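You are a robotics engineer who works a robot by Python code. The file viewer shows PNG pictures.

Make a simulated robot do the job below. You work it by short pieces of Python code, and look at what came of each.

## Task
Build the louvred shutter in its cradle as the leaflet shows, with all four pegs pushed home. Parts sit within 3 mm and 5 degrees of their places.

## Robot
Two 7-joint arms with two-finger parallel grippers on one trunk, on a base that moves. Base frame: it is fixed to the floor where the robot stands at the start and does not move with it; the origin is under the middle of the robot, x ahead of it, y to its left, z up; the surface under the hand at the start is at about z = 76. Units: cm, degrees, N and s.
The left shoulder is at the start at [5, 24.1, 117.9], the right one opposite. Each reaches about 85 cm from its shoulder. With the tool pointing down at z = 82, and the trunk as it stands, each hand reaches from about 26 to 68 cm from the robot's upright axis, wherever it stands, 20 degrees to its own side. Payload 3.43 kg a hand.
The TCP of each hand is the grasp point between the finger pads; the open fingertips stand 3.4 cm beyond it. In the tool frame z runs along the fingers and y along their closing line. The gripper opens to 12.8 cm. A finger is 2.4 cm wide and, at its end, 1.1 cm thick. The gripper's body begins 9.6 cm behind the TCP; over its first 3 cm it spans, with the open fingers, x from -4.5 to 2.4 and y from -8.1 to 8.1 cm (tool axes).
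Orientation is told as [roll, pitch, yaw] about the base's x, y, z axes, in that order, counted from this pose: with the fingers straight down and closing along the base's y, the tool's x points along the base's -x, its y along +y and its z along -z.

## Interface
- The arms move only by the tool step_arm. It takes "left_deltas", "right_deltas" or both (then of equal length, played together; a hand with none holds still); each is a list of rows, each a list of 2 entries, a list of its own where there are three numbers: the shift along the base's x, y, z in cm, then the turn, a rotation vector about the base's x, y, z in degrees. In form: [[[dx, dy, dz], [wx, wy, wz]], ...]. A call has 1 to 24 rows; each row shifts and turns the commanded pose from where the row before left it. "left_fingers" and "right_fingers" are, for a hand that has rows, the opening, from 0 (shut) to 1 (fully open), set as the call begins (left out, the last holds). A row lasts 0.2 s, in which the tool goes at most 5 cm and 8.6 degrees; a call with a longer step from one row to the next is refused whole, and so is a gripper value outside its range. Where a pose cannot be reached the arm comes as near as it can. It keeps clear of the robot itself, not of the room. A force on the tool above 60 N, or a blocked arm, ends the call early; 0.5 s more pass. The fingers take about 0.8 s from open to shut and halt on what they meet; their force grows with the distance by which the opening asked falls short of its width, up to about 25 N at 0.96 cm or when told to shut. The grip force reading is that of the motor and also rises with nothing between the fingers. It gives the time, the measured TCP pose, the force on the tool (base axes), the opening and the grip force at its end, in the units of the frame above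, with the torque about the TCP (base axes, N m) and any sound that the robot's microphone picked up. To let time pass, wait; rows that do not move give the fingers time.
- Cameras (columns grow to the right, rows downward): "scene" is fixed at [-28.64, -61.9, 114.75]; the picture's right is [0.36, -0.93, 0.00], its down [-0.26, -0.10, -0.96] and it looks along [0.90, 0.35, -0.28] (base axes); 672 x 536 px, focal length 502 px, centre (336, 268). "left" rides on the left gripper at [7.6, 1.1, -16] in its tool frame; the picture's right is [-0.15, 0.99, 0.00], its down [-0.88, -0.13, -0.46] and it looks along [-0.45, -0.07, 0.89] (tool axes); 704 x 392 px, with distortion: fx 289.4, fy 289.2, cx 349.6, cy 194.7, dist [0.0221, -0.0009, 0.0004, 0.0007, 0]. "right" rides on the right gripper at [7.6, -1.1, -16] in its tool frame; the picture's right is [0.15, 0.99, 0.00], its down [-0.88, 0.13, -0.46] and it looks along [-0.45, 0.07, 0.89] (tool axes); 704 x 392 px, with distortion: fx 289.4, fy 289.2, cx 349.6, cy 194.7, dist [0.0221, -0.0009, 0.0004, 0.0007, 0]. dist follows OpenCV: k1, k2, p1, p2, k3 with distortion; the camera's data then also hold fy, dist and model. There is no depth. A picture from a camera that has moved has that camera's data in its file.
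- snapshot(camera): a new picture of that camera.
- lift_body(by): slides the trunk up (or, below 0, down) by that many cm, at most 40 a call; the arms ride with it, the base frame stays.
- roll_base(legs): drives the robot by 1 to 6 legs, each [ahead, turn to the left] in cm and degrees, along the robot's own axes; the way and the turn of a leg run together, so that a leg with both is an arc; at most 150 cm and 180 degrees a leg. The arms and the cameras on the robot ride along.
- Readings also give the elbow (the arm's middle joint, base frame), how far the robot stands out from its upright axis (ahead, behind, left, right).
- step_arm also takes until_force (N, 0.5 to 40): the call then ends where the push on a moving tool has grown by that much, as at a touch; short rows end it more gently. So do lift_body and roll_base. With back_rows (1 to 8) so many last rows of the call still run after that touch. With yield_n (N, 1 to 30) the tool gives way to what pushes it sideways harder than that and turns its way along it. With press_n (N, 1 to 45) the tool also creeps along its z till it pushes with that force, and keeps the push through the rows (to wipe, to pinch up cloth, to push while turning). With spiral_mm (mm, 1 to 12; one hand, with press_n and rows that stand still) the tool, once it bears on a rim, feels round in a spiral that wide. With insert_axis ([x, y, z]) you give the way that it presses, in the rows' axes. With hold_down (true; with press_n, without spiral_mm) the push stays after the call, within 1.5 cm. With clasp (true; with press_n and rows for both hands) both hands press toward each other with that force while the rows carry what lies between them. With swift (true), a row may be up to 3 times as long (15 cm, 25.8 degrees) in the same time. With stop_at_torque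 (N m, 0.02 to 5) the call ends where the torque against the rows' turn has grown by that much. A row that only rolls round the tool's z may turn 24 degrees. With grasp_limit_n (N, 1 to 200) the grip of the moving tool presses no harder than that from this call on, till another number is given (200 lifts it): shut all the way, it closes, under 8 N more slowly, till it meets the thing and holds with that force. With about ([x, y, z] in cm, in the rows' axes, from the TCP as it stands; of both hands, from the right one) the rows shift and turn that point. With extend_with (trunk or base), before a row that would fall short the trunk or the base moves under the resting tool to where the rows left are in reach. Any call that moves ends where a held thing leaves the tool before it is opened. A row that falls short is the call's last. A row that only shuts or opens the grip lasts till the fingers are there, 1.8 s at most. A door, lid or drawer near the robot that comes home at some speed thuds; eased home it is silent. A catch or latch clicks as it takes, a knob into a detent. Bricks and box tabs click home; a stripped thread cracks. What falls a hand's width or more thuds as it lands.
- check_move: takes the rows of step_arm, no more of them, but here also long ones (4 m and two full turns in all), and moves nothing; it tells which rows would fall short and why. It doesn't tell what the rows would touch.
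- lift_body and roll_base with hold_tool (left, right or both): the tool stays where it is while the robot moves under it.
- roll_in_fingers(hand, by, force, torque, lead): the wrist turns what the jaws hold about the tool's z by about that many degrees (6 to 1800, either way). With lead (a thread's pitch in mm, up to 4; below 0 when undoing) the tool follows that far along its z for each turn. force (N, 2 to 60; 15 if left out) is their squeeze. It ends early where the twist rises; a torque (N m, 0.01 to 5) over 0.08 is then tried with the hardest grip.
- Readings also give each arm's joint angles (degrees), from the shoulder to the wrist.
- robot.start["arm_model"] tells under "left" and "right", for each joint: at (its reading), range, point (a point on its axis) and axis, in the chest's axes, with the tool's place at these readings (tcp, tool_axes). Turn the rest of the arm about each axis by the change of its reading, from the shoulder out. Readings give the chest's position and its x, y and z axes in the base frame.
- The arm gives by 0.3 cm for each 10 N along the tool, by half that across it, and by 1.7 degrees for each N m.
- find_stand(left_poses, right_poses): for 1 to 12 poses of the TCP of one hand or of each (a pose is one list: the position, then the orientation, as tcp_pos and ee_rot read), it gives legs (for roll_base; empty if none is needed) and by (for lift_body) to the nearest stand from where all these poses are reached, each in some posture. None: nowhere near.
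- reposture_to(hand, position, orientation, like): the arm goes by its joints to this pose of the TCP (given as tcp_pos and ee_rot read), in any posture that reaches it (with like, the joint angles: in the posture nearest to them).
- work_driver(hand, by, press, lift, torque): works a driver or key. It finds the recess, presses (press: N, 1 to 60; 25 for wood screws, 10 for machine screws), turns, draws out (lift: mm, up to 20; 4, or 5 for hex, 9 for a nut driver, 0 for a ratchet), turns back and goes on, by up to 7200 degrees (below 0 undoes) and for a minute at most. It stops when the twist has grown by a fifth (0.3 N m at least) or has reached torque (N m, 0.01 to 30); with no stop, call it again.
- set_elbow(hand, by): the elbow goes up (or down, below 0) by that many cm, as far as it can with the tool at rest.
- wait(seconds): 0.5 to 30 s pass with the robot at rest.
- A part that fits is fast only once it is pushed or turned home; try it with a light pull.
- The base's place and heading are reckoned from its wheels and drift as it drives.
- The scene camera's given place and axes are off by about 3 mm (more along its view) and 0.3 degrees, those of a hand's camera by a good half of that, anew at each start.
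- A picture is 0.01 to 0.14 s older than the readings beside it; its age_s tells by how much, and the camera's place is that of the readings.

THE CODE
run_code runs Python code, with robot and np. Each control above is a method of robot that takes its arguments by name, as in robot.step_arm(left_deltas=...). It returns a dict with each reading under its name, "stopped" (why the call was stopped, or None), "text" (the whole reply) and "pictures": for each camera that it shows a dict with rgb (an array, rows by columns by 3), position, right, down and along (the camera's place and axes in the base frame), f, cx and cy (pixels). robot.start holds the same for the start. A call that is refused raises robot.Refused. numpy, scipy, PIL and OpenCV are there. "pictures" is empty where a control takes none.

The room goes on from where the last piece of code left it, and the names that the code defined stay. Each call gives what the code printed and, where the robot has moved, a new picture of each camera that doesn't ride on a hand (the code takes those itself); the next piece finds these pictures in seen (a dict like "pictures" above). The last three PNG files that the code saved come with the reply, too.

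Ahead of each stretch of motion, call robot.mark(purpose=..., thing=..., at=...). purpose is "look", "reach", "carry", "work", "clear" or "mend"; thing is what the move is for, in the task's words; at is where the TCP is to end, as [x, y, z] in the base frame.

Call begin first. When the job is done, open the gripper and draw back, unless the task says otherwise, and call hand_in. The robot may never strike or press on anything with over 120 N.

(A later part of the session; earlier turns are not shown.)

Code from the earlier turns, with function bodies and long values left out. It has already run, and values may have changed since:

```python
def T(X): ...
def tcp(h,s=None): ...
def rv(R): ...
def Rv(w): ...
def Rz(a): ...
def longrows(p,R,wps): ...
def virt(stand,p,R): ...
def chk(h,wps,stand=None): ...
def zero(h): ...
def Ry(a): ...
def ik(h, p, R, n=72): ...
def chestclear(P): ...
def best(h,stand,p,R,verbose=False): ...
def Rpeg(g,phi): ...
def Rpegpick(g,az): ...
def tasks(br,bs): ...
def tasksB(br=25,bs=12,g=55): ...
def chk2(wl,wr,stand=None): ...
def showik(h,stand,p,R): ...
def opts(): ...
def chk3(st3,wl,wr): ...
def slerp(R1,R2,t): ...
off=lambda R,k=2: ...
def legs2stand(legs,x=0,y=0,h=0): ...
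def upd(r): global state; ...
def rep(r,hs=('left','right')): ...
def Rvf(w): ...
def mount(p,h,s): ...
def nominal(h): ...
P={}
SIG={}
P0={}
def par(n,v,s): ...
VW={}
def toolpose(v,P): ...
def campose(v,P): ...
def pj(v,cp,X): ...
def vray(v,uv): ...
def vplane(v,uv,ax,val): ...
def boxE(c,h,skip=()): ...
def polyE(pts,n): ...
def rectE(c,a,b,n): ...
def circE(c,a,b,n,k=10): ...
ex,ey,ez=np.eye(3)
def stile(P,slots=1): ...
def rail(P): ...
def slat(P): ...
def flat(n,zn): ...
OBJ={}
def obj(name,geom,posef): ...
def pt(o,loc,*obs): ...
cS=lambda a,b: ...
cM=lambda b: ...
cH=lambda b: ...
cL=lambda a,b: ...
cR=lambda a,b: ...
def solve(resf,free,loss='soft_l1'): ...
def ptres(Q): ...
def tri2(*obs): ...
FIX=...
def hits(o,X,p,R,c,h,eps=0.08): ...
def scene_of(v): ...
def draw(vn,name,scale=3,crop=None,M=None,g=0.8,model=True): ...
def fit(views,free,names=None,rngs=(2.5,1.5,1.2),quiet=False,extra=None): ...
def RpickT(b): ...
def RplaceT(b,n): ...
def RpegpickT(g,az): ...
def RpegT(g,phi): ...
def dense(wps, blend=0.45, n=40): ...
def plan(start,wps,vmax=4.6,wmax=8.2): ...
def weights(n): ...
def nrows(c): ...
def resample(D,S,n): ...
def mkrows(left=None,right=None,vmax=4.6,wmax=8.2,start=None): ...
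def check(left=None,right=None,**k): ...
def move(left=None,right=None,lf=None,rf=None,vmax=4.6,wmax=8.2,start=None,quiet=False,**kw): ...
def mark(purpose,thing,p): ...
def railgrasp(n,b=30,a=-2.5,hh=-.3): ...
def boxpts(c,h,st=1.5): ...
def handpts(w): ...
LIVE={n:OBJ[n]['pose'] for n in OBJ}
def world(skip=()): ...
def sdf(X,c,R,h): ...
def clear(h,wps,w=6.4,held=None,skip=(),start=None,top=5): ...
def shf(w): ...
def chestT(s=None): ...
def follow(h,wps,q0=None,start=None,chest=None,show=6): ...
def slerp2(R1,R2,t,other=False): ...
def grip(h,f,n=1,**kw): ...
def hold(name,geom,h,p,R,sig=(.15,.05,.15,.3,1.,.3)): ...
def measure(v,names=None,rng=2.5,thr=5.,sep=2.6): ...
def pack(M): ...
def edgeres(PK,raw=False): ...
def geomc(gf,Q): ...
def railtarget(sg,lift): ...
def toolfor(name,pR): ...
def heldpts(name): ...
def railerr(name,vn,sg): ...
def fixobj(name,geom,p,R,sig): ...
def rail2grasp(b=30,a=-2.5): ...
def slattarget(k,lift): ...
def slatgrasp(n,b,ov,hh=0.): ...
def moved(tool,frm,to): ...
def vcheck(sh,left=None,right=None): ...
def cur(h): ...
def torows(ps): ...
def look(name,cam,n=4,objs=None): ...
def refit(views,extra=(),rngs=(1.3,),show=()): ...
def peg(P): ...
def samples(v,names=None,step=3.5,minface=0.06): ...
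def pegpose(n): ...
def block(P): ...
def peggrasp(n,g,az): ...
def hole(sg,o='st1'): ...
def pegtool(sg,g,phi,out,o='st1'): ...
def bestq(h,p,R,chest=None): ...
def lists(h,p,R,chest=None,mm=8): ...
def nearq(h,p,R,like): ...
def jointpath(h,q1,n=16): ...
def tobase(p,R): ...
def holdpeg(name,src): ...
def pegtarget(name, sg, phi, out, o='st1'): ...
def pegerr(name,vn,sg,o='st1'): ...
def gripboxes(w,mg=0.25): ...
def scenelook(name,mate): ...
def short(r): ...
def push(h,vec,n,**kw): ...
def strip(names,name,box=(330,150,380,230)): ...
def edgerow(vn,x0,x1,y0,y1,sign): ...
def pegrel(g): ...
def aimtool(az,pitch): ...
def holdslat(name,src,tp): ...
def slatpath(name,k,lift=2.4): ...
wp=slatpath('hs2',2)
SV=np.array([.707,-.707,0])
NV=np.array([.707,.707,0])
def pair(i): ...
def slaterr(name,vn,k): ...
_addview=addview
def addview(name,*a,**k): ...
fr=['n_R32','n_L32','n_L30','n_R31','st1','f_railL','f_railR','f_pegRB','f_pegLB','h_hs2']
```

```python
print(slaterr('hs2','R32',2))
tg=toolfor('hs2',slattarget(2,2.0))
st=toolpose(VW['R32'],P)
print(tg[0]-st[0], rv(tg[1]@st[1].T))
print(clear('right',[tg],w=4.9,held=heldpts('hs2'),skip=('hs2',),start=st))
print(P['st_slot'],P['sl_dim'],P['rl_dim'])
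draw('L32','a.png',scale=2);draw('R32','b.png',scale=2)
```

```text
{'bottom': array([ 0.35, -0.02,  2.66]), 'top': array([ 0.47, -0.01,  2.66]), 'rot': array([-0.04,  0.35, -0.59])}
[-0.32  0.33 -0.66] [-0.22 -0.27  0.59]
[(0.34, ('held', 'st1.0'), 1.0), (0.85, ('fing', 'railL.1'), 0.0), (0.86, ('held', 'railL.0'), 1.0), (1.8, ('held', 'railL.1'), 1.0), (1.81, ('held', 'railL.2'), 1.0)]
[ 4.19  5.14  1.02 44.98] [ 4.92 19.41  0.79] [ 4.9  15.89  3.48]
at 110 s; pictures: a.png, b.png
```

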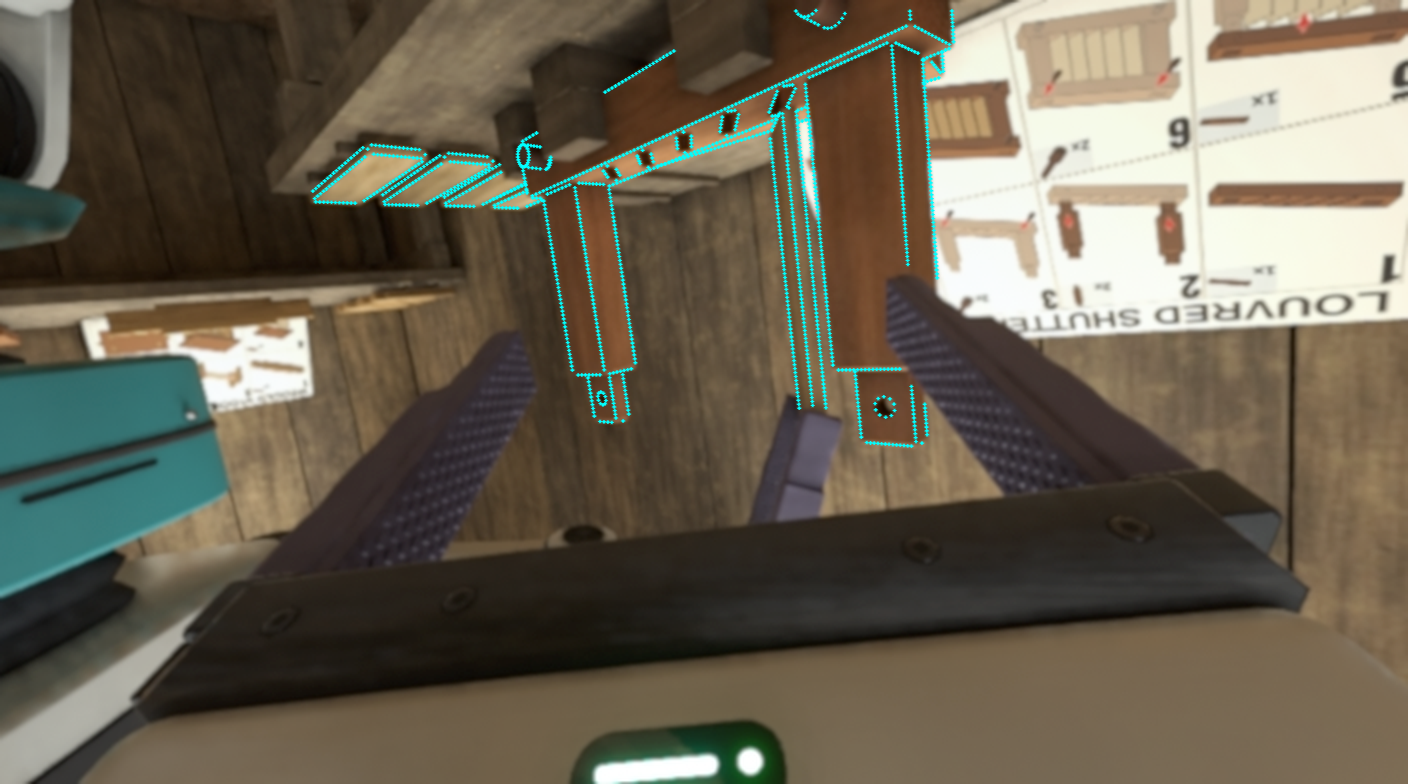

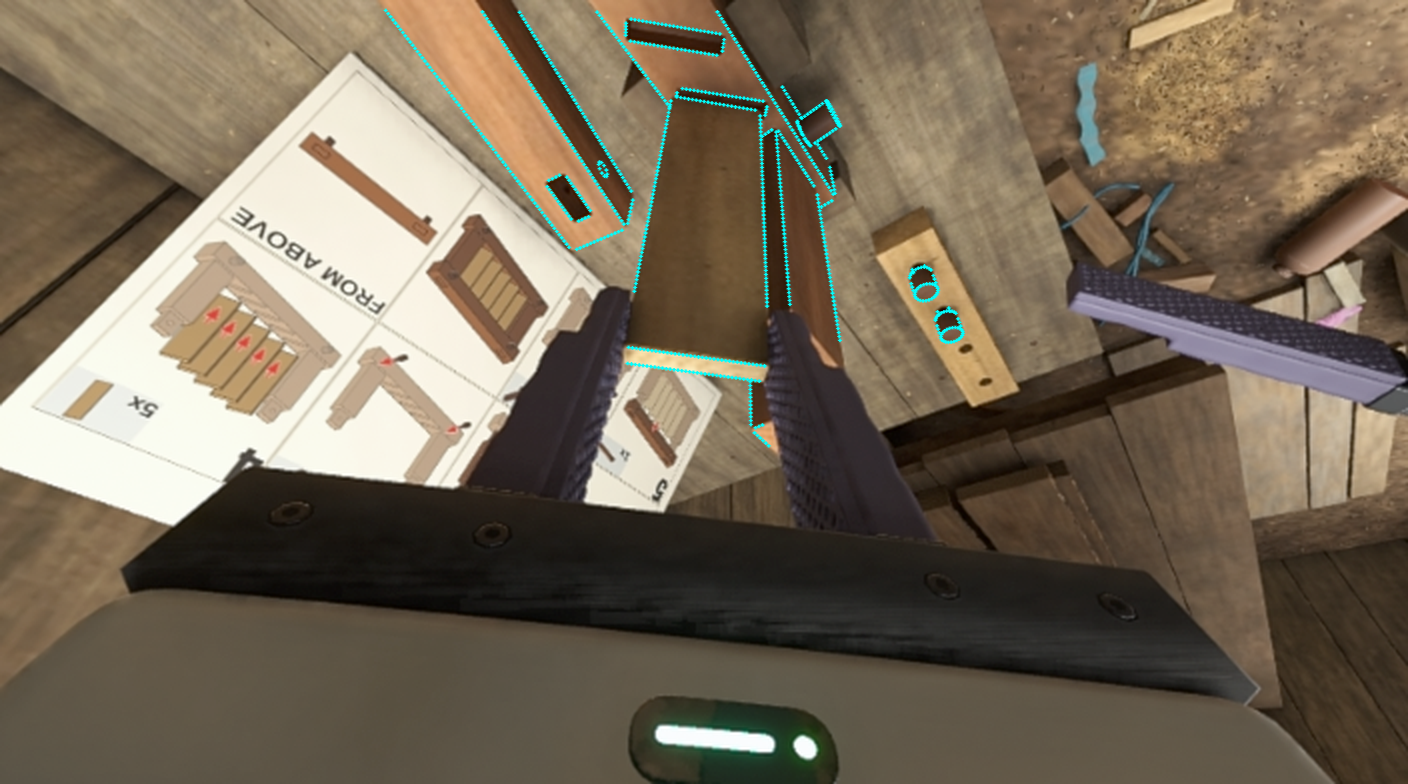

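```python
mark('carry','slat',toolfor('hs2',slattarget(2,0))[0])
tg=toolfor('hs2',slattarget(2,1.95))
move(right=[tg],start={'right':toolpose(VW['R32'],P)})
vs=pair(33)
M=fit(['R32','L32']+vs,['n_R32','n_R33','n_L32','n_L33','h_hs2'])
print(slaterr('hs2','R33',2))
draw('L33','a.png',scale=5,crop=(330,10,490,230),M=M);draw('R33','b.png',scale=5,crop=(270,0,450,200),M=M)
```

```text
right rows 1 err [-0.14 -0.06  0.26] [-0.11 -0.06  0.21]
t 110.8 stopped None base [11.99, -26.46, 17.2] chest [12.06, -26.58, 117.9]
  right uvz [ 63.52  18.27 104.86] rot [0.1, -22.0, 21.4] F [-0.38 -0.61 -1.2 ] M [0.02 0.02 0.01] open 4.9 gf 25.7 q [99.3, 10.6, -86.9, 80.4, -101.8, 87.2, -114.2]
   {"right joints allow a turn about the tool's z of": [300.0, -50.0]}
{'R32': (565, 0.11), 'L32': (690, 0.18), 'R33': (540, 0.1), 'L33': (667, 0.19)}
  h_hs2 [0.066, 0.029, -0.097, 0.319, -0.212, 0.159] +- [0.01 0.01 0.02 0.09 0.04 0.13]
{'bottom': array([-0.04, -0.11,  2.07]), 'top': array([-0.08, -0.11,  2.07]), 'rot': array([-0.01, -0.13,  0.15])}
at 111 s; pictures: scene, a.png, b.png
```

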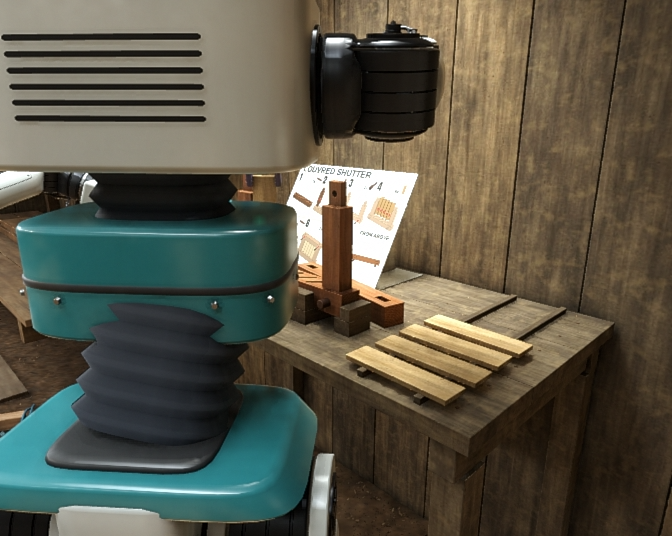

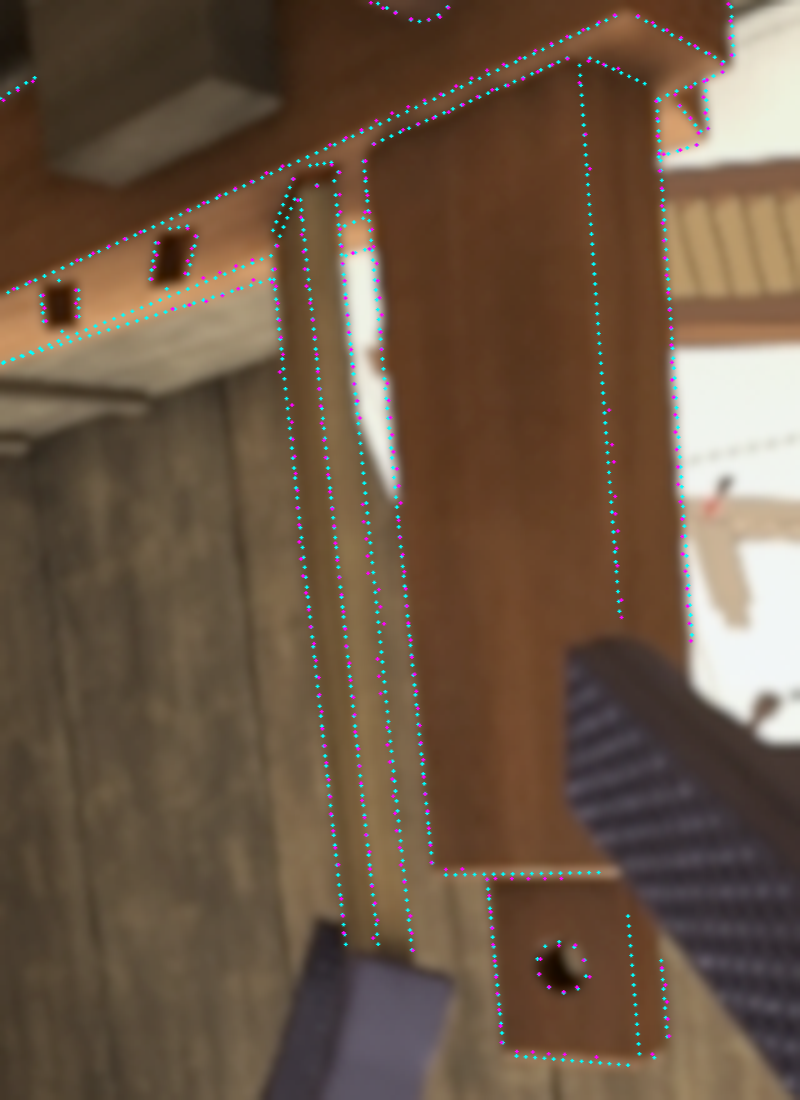

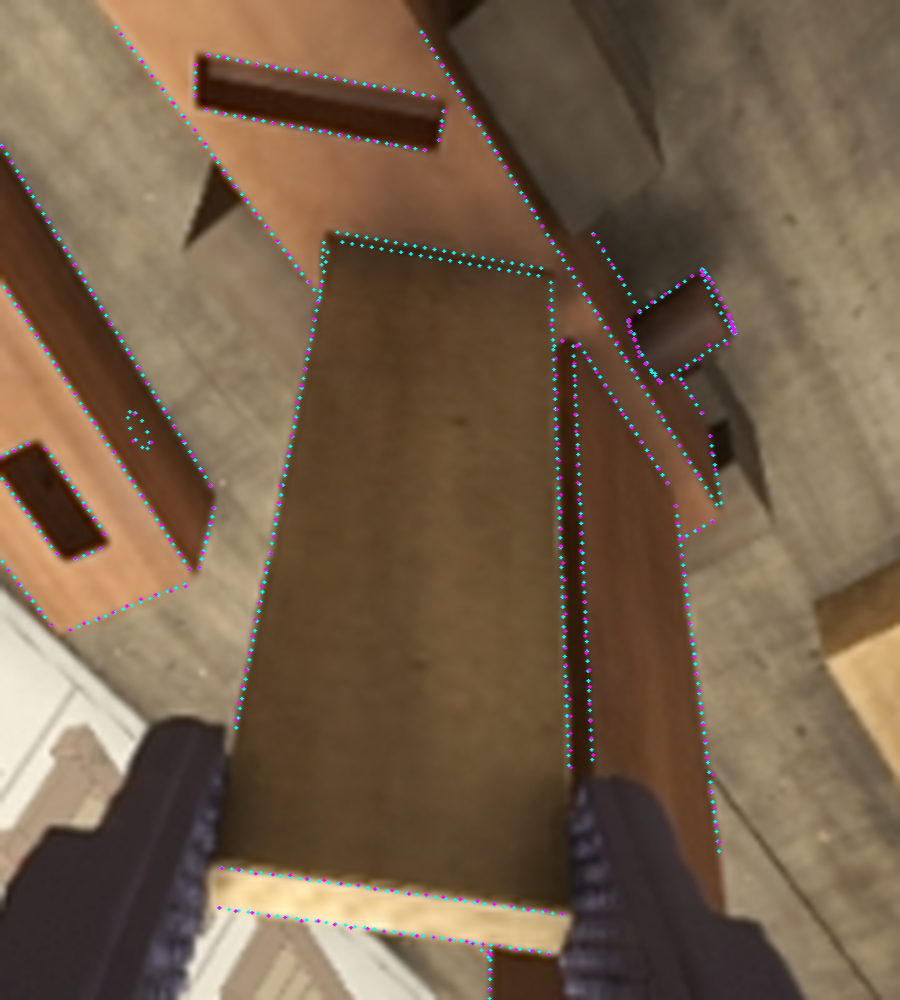

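```python
st=toolpose(VW['R33'],P)
a=toolfor('hs2',slattarget(2,1.9));b=toolfor('hs2',slattarget(2,-0.3))
r=move(right=[(a[0],a[1],0),b],start={'right':st},vmax=0.3,until_force=3)
print(r['text'][:600])
vs=pair(34)
M=fit(['R33','L33']+vs,['n_R34','n_L34'])
print(slaterr('hs2','R34',2))
draw('L34','a.png',scale=5,crop=(330,10,490,230),M=M);draw('R34','b.png',scale=5,crop=(270,0,450,200),M=M)
```

```text
right rows 10 err [ 0.11 -0.03  2.13] [ 0.02 -0.04  0.14]
t 112.2 stopped stopped in row 5 (right hand): the force on the tool changed by as much as was asked; the commanded pose now lies on the row's line, as far along as the tool got base [11.99, -26.47, 17.2] chest [12.06, -26.59, 117.9]
  right uvz [ 63.8   18.32 104.45] rot [0.2, -22.0, 21.4] F [-0.61  0.38 -0.2 ] M [ 0.    0.   -0.01] open 4.9 gf 24.7 q [98.9, 10.8, -87.1, 80.5, -102.1, 86.8, -114.2]
   {"right joints allow a turn about the tool's z of": [300.0, -60.0], 'stopped in row 5 (right hand)': "the force on the tool changed by as much as was asked; the commanded pose now lies on the row's line, as far along as the tool got"}
t: 112.2
left_tcp_pos: [53.44, 6.39, 96.83]
left_ee_rot: [-1.1, -71.6, -65.0]
left_force: [-0.3, 0.1, -0.2]
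left_ft_torque: [0.01, -0.01, 0.0]
left_opening: 12.77
left_grasp_force: 0.0
left_joint angles: [30.4, 47.0, -22.9, 86.1, 120.1, -75.6, -73.4]
left_elbow: [14.85, 23.02, 99.89]
right_tcp_pos: [65.67, -9.67, 104.45]
right_ee_rot: [0.2, -22.0, 21.4]
right_force: [-0.4, 0.6, -0.2]
right_ft_torque: [0.0, 0.0, -0.01]
right_opening: 4.9
right_grasp_force: 24.7
right_joint angles: [98.9, 10.8, -87.1, 80.5, -102.1, 86.8, -114.2]
right_elbow: [54.31, -42.95, 122.83]
right joints allow a turn abou
{'R33': (540, 0.1), 'L33': (664, 0.19), 'R34': (543, 0.11), 'L34': (664, 0.17)}
{'bottom': array([ 0.08, -0.03,  1.7 ]), 'top': array([ 0.06, -0.02,  1.7 ]), 'rot': array([-0.03, -0.05,  0.13])}
at 112 s; pictures: scene, a.png, b.png
```

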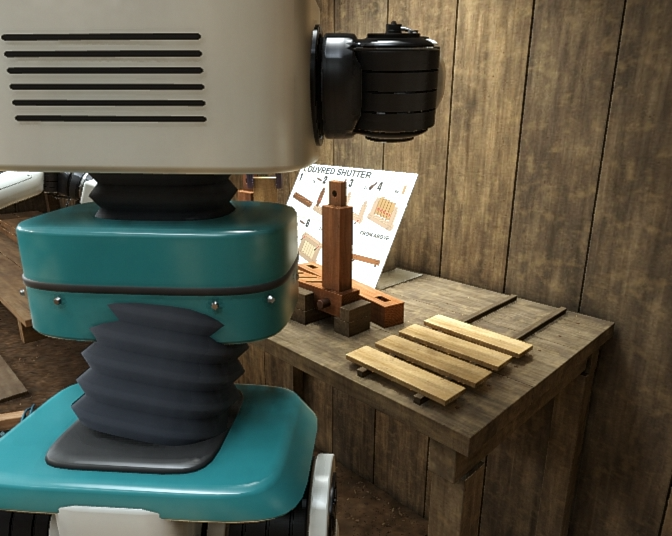

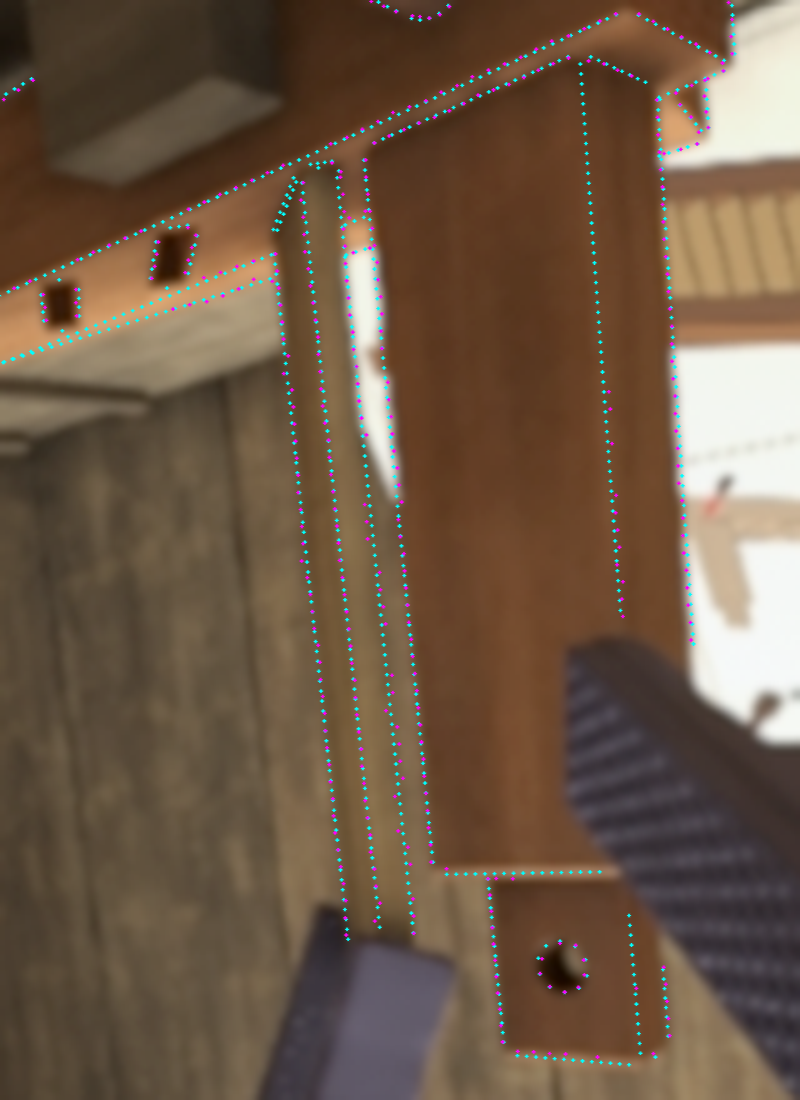

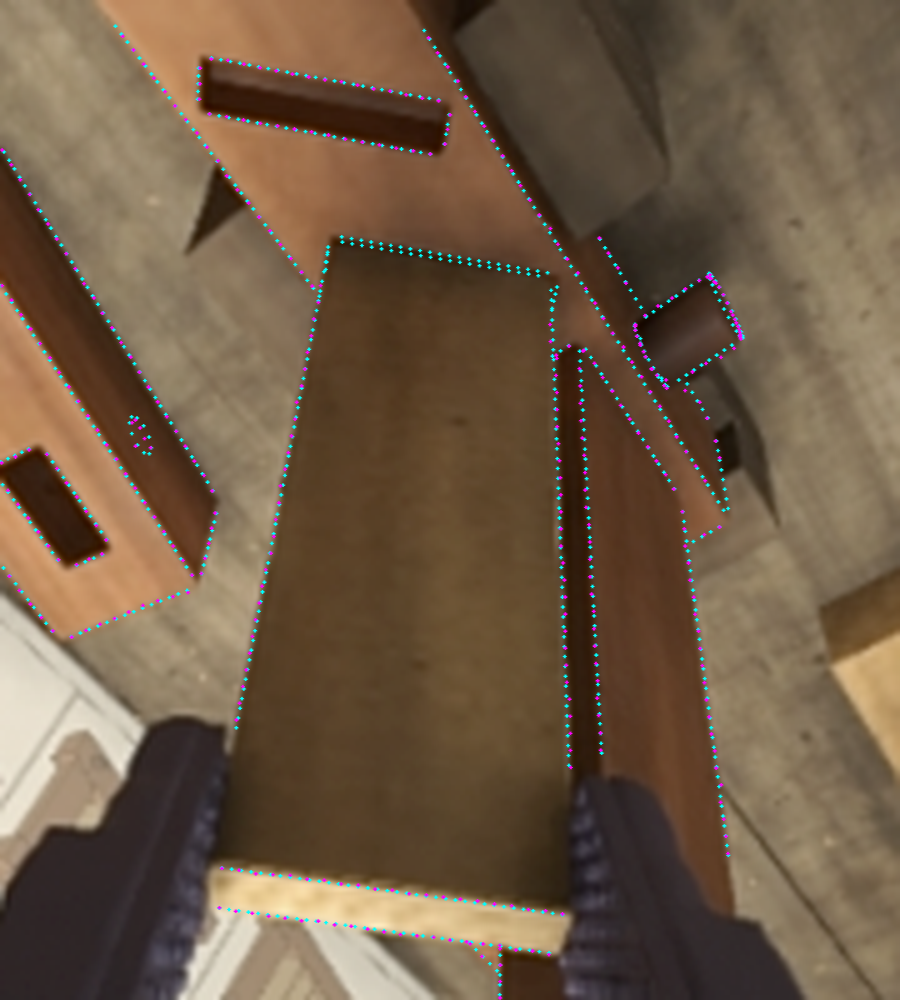

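```python
st=toolpose(VW['R34'],P)
a=toolfor('hs2',slattarget(2,1.75));b=toolfor('hs2',slattarget(2,-0.3))
a=(a[0]-.01*SV,a[1],0);b=(b[0]-.01*SV,b[1])
r=move(right=[a,b],start={'right':st},vmax=0.3,until_force=3)
vs=pair(35)
M=fit(['R34','L34']+vs,['n_R35','n_L35'])
print(slaterr('hs2','R35',2))
draw('L35','a.png',scale=5,crop=(330,10,490,230),M=M);draw('R35','b.png',scale=5,crop=(270,0,450,200),M=M)
```

```text
right rows 9 err [-0.01 -0.08  0.23] [ 0.02 -0.04 -0.36]
t 114.5 stopped stopped in row 9 (right hand): the force on the tool changed by as much as was asked; the commanded pose now lies on the row's line, as far along as the tool got base [12.0, -26.47, 17.2] chest [12.05, -26.6, 117.89]
  right uvz [ 63.68  18.28 102.55] rot [0.2, -22.0, 20.9] F [-0.67  0.03  0.  ] M [0.02 0.01 0.01] open 4.9 gf 25.3 q [97.5, 10.9, -88.2, 81.2, -103.4, 85.5, -112.8]
   {"right joints allow a turn about the tool's z of": [300.0, -60.0], 'stopped in row 9 (right hand)': "the force on the tool changed by as much as was asked; the commanded pose now lies on the row's line, as far along as the tool got"}
{'R34': (543, 0.11), 'L34': (664, 0.18), 'R35': (579, 0.11), 'L35': (650, 0.17)}
{'bottom': array([ 0.04, -0.02, -0.03]), 'top': array([ 0.04, -0.03, -0.03]), 'rot': array([ 0.02, -0.02, -0.36])}
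at 115 s; pictures: scene, a.png, b.png
```

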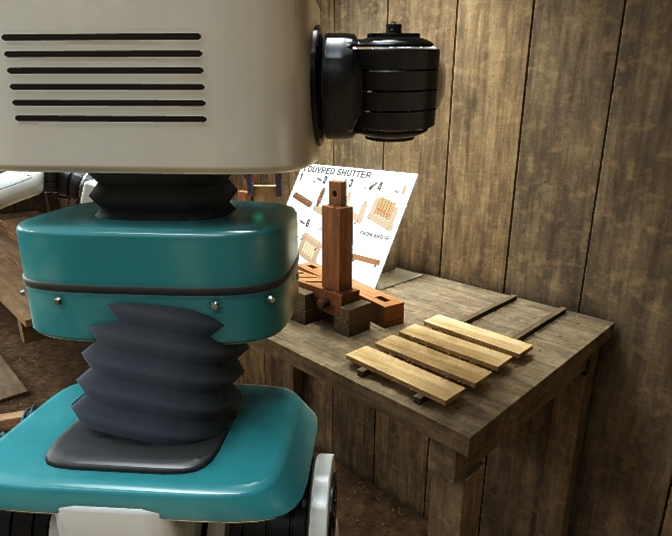

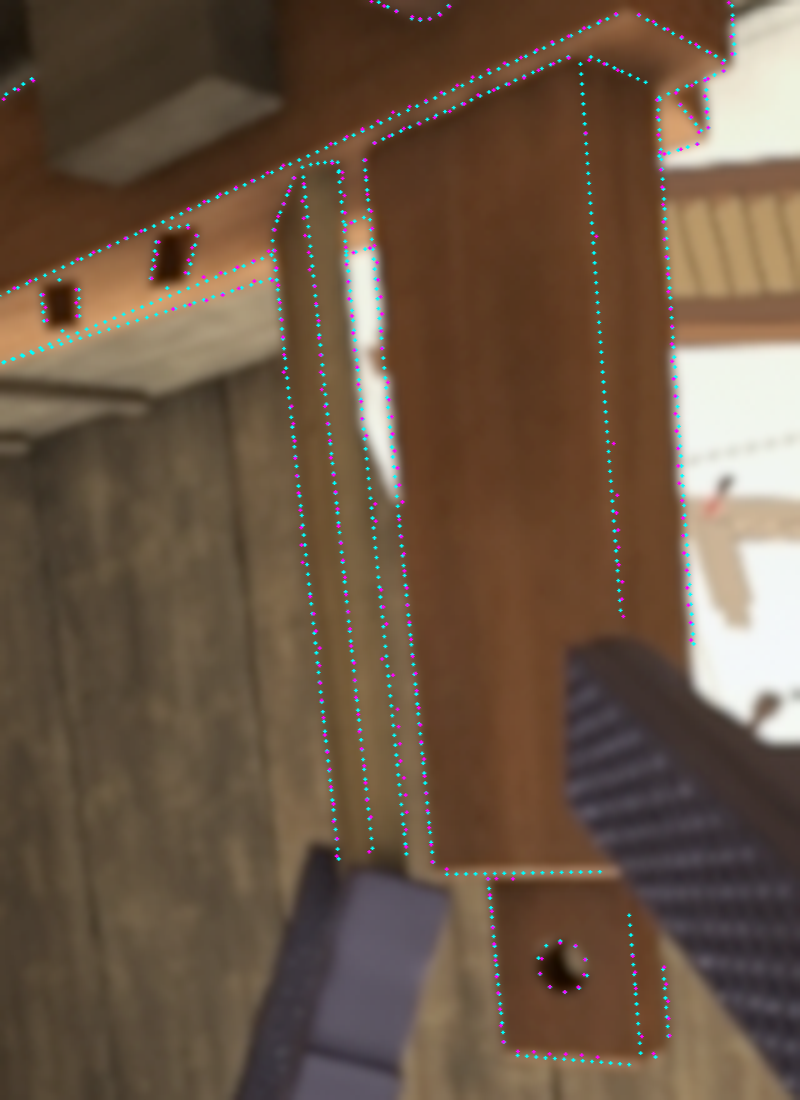

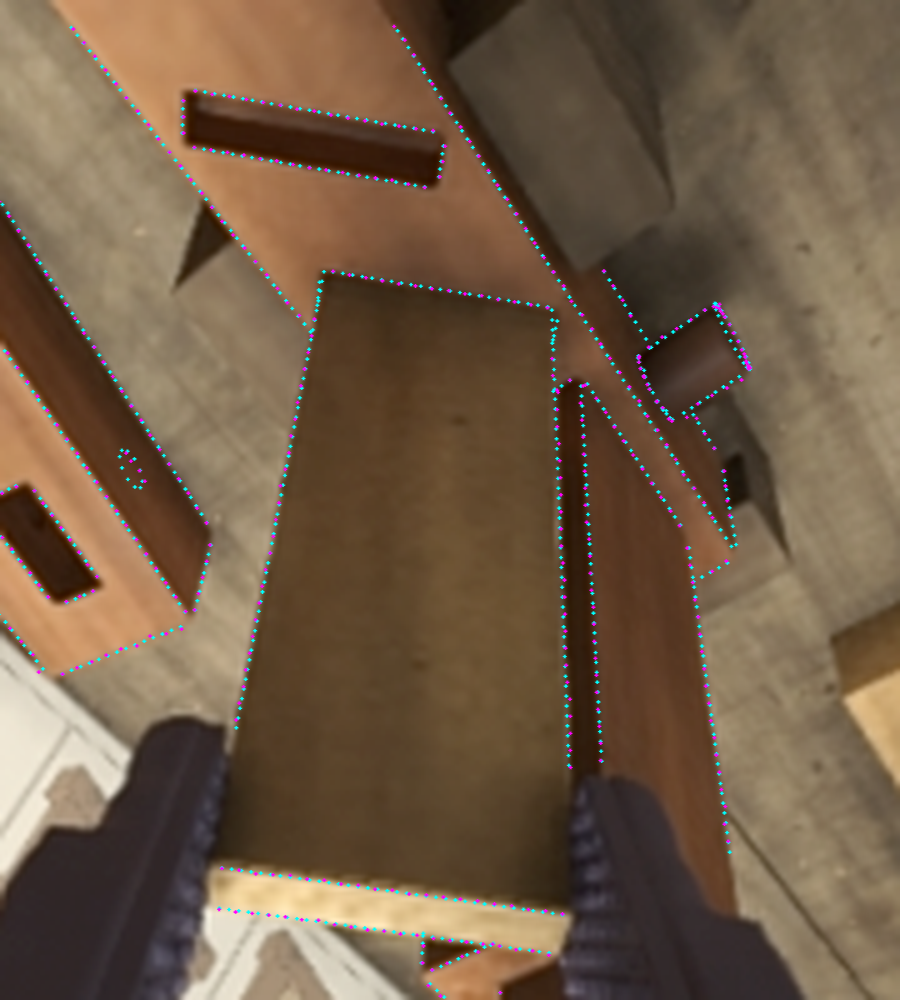

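```python
st=toolpose(VW['R35'],P)
print(clear('right',[(st[0]+[0,0,4],st[1])],w=5.9,skip=('hs2',),start=st))
p,R=OBJ['hs2']['pose'](P,VW['R35'])
mark('clear','slat',st[0]+[0,0,4])
grip('right',5.9/12.8)
fixobj('slat2',slat,*slattarget(2,0),(.2,.2,.03,1.5,1.5,1.));del LIVE['hs2']
vs=pair(36)
M=fit(vs,['n_R36','n_L36','f_slat2'])
def serr(name,k):
    p,R=OBJ[name]['pose'](P);pt_,Rt=slattarget(k,0);h=P['sl_dim'][1]/2;F=np.array([SV,NV,ez])
    return dict(bottom=F@(p+R[:,1]*h-pt_-Rt[:,1]*h),top=F@(p-R[:,1]*h-pt_+Rt[:,1]*h),rot=F@rv(R@Rt.T))
print(serr('slat2',2))
draw('L36','a.png',scale=5,crop=(330,10,490,230),M=M);draw('R36','b.png',scale=5,crop=(270,0,450,200),M=M)
```

```text
[(0.27, ('fing', 'railL.0'), 0.0), (0.85, ('fing', 'railL.1'), 0.0), (9.53, ('body', 'railL.1'), 0.0), (12.45, ('body', 'railR.1'), 0.0), (13.26, ('body', 'railL.0'), 0.0)]
t 115.3 stopped None base [12.0, -26.47, 17.2] chest [12.05, -26.59, 117.9]
  right uvz [ 63.72  18.32 102.72] rot [0.2, -22.0, 20.9] F [0.47 0.65 0.6 ] M [-0.01 -0.    0.03] open 5.91 gf 0.1 q [97.4, 10.9, -88.2, 81.1, -103.4, 85.5, -112.9]
   {"right joints allow a turn about the tool's z of": [300.0, -60.0]}
{'R36': (608, 0.12), 'L36': (661, 0.18)}
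  f_slat2 [0.031, -0.034, -0.011, 0.298, 0.024, -0.305] +- [0.01 0.01 0.02 0.09 0.1  0.23]
{'bottom': array([ 0.01,  0.03, -0.01]), 'top': array([ 0.08, -0.04, -0.01]), 'rot': array([ 0.19,  0.23, -0.31])}
at 116 s; pictures: scene, a.png, b.png
```

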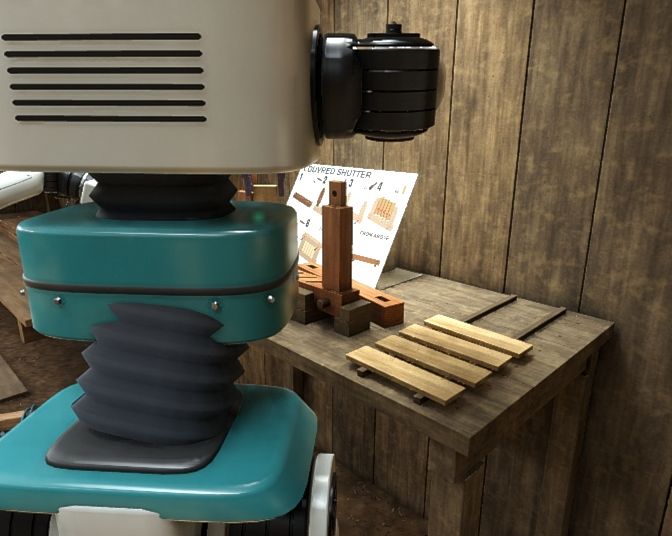

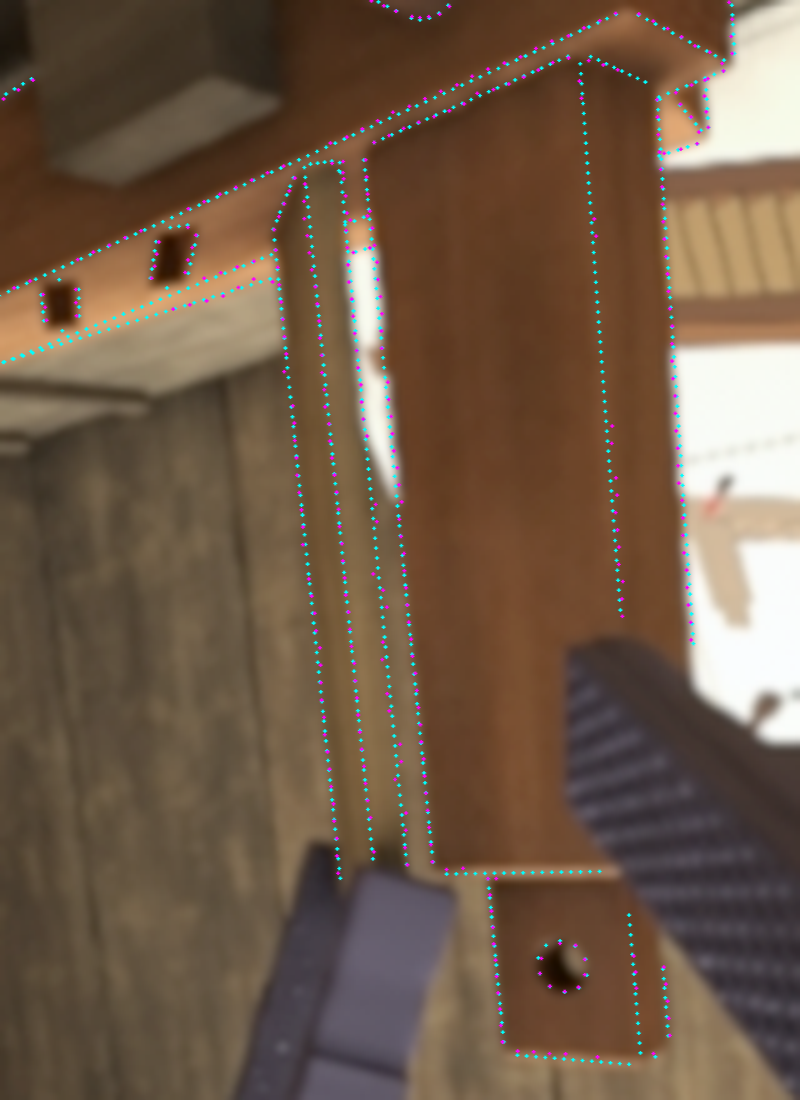

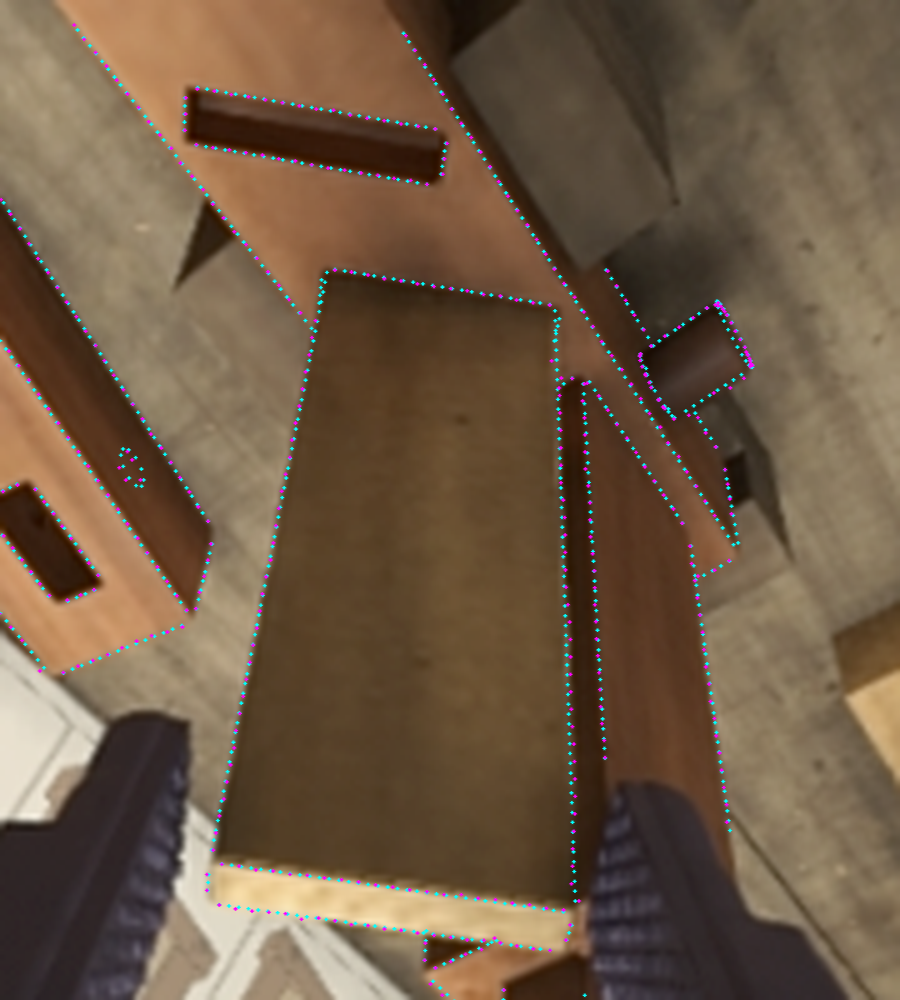

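```python
def backpath(src,b,ov,st):
    gs=slatgrasp(src,b,ov,-.05);pre=(gs[0]+[0,-2,3.5],gs[1]);p0,R0_=st
    return gs,[(p0+[0,0,3.2],R0_,1.),(np.array([p0[0]+3,p0[1]-3,109.]),R0_),(np.array([73,min(p0[1]-12,-3),107.]),slerp(R0_,gs[1],.15)),(np.array([max(79,gs[0][0]),-24,96.]),slerp(R0_,gs[1],.65)),(pre[0]+[0,-1,3],gs[1]),pre]
st=toolpose(VW['R36'],P)
gs,wp=backpath('sl3',22,2.0,st)
print(gs[0])
print(clear('right',wp,w=6.1,start=st,top=8))
follow('right',wp,show=8)
print(check(right=wp))
```

```text
[ 76.49 -37.31  78.83]
[(0.27, ('fing', 'railL.0'), 0.0), (0.44, ('fing', 'slat2.0'), 0.02), (0.79, ('fing', 'railL.1'), 0.02), (2.07, ('fing', 'sl3.0'), 1.0), (2.08, ('fing', 'sl2.0'), 1.0), (3.94, ('fing', 'table'), 1.0), (5.27, ('fing', 'run1'), 1.0), (5.43, ('fing', 'railR.1'), 0.32)]
    (array([  98.,   11.,  -89.,   81., -103.,   85., -113.]), 30, array([ 67., -16., 122.]))
    (array([ 101.,   20.,  -82.,   86.,  -99.,   91., -116.]), 24, array([ 69., -21., 124.]))
    (array([  97.,   46.,  -78.,  104.,  -91.,   89., -110.]), 26, array([ 73., -34., 121.]))
    (array([  91.,   74.,  -79.,  111.,  -77.,   77., -108.]), 38, array([ 69., -49., 118.]))
    (array([ 121.,   92., -121.,  107.,  -59.,   66., -113.]), 26, array([ 63., -56., 117.]))
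    (array([ 121.,  108., -129.,   98.,  -49.,   68., -114.]), 18, array([ 57., -60., 113.]))
    (array([ 111.,  114., -131.,   88.,  -32.,   68., -120.]), 16, array([ 53., -62., 113.]))
    (array([ 126.,  122., -150.,   73.,  -27.,   74., -118.]), -3, array([ 51., -62., 107.]))
(24, 'every row is in reach')
at 116 s; pictures: scene
```

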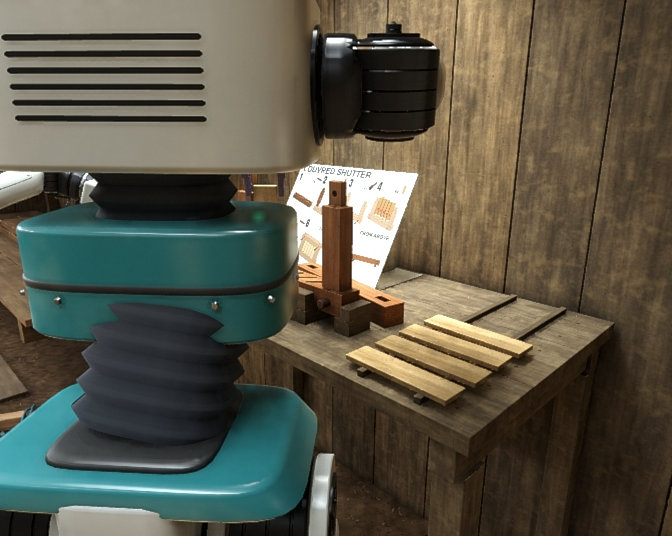

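```python
mark('reach','slat',gs[0])
r=move(right=wp,start={'right':st})
v=look('R37','right');l=look('L37','left',8);l['mate']='R37'
M=fit(['R37'],['n_R37'],names=['sl0','sl1','sl2','sl3'])
print(P['n_R37'])
M2=fit(['L36','L37'],['n_L37','f_slat2'])
print(serr('slat2',2))
draw('R37','b.png',scale=2,M=M);draw('L37','a.png',scale=5,crop=(330,10,490,230),M=M2)
```

```text
right rows 24 err [-0.08 -0.25  0.11] [ 0.1  -0.3  -0.13]
t 121.0 stopped None base [11.99, -26.47, 17.2] chest [12.09, -26.67, 118.29]
  right uvz [ 76.39 -39.54  82.44] rot [0.8, 68.1, -114.5] F [-0.32 -0.26  1.  ] M [-0.03  0.01 -0.02] open 5.91 gf 0.0 q [70.2, 94.4, -140.0, 72.3, 26.1, 73.4, -151.5]
   {"right joints allow a turn about the tool's z of": [320.0, -20.0]}
{'R37': (538, 0.1)}
[ 0.02  0.02 -0.03 -0.04  0.02 -0.05]
{'L36': (663, 0.18), 'L37': (671, 0.17)}
  f_slat2 [-0.043, 0.034, -0.009, 1.07, 1.597, -0.772] +- [0.12 0.08 0.03 0.73 1.08 0.23]
{'bottom': array([-0.37, -0.07, -0.  ]), 'top': array([ 0.27,  0.05, -0.01]), 'rot': array([-0.37,  1.89, -0.77])}
at 121 s; pictures: scene, b.png, a.png
```

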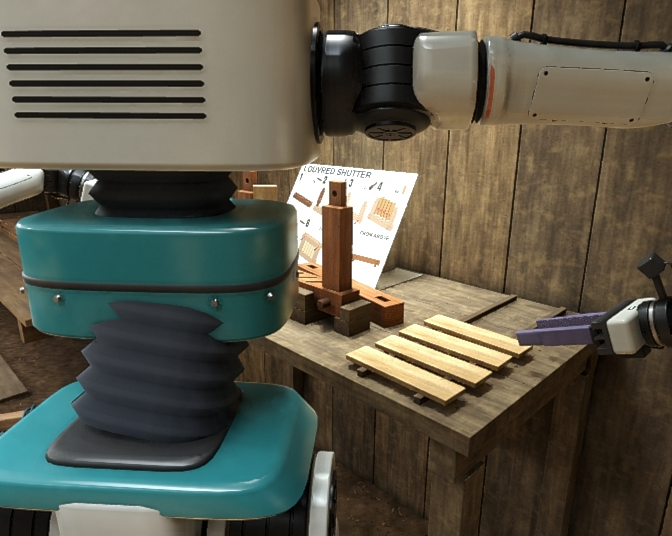

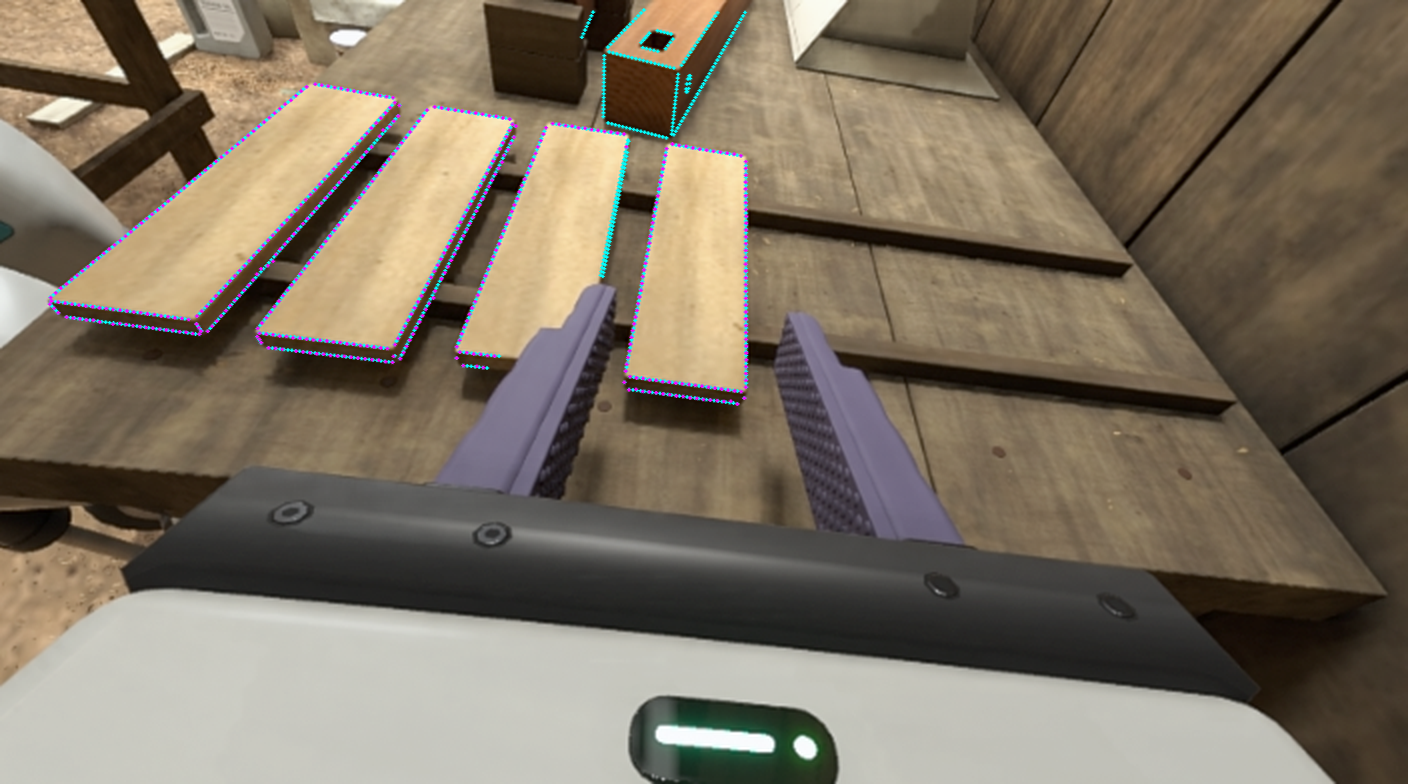

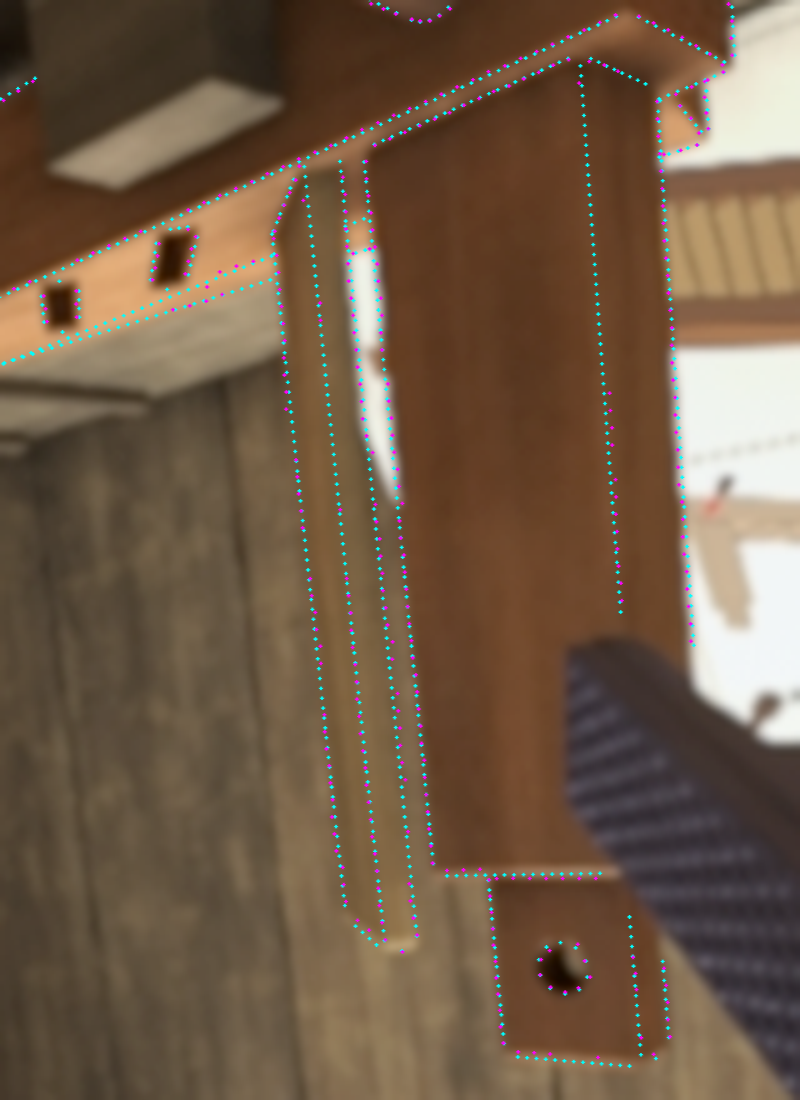

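```python
M=fit(['R36','L36','L37'],['n_R36','n_L36','n_L37','f_slat2'],quiet=True);print(serr('slat2',2))
st=toolpose(VW['R37'],P);gs=slatgrasp('sl3',22,2.0,-.05)
wp=[(gs[0]+[0,-.6,1.5],gs[1]),gs]
print(clear('right',wp,w=6.1,start=st))
r=move(right=wp,start={'right':st},rf=6.1/12.8,vmax=2.5)
v=look('R38','right');M=fit(['R38'],['n_R38'],names=['sl0','sl1','sl2','sl3']);tp=toolpose(v,P)
print(tp[0]-gs[0],rv(tp[1]@gs[1].T))
draw('R38','b.png',scale=2,M=M)
```

```text
{'bottom': array([ 0.01,  0.03, -0.02]), 'top': array([ 0.08, -0.02, -0.02]), 'rot': array([ 0.13,  0.21, -0.59])}
[(0.06, ('fing', 'sl2.0'), 0.75), (0.44, ('fing', 'table'), 1.0), (0.58, ('fing', 'sl3.0'), 0.58), (2.04, ('fing', 'run1'), 1.0), (6.98, ('fing', 'sl1.0'), 1.0)]
right rows 2 err [ 0.21  0.01 -0.1 ] [-0.2  -0.04  0.12]
t 122.0 stopped None base [11.99, -26.47, 17.2] chest [11.89, -26.7, 117.72]
  right uvz [ 76.67 -37.28  78.73] rot [0.1, 67.8, -114.9] F [-0.45  0.02 -0.4 ] M [ 0.02 -0.01  0.01] open 6.12 gf 0.0 q [66.0, 85.7, -144.1, 69.5, 36.4, 74.1, -157.6]
   {"right joints allow a turn about the tool's z of": [330.0, -10.0]}
{'R38': (593, 0.16)}
[ 0.07 -0.   -0.09] [-0.26  0.04  0.35]
at 122 s; pictures: scene, b.png
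```

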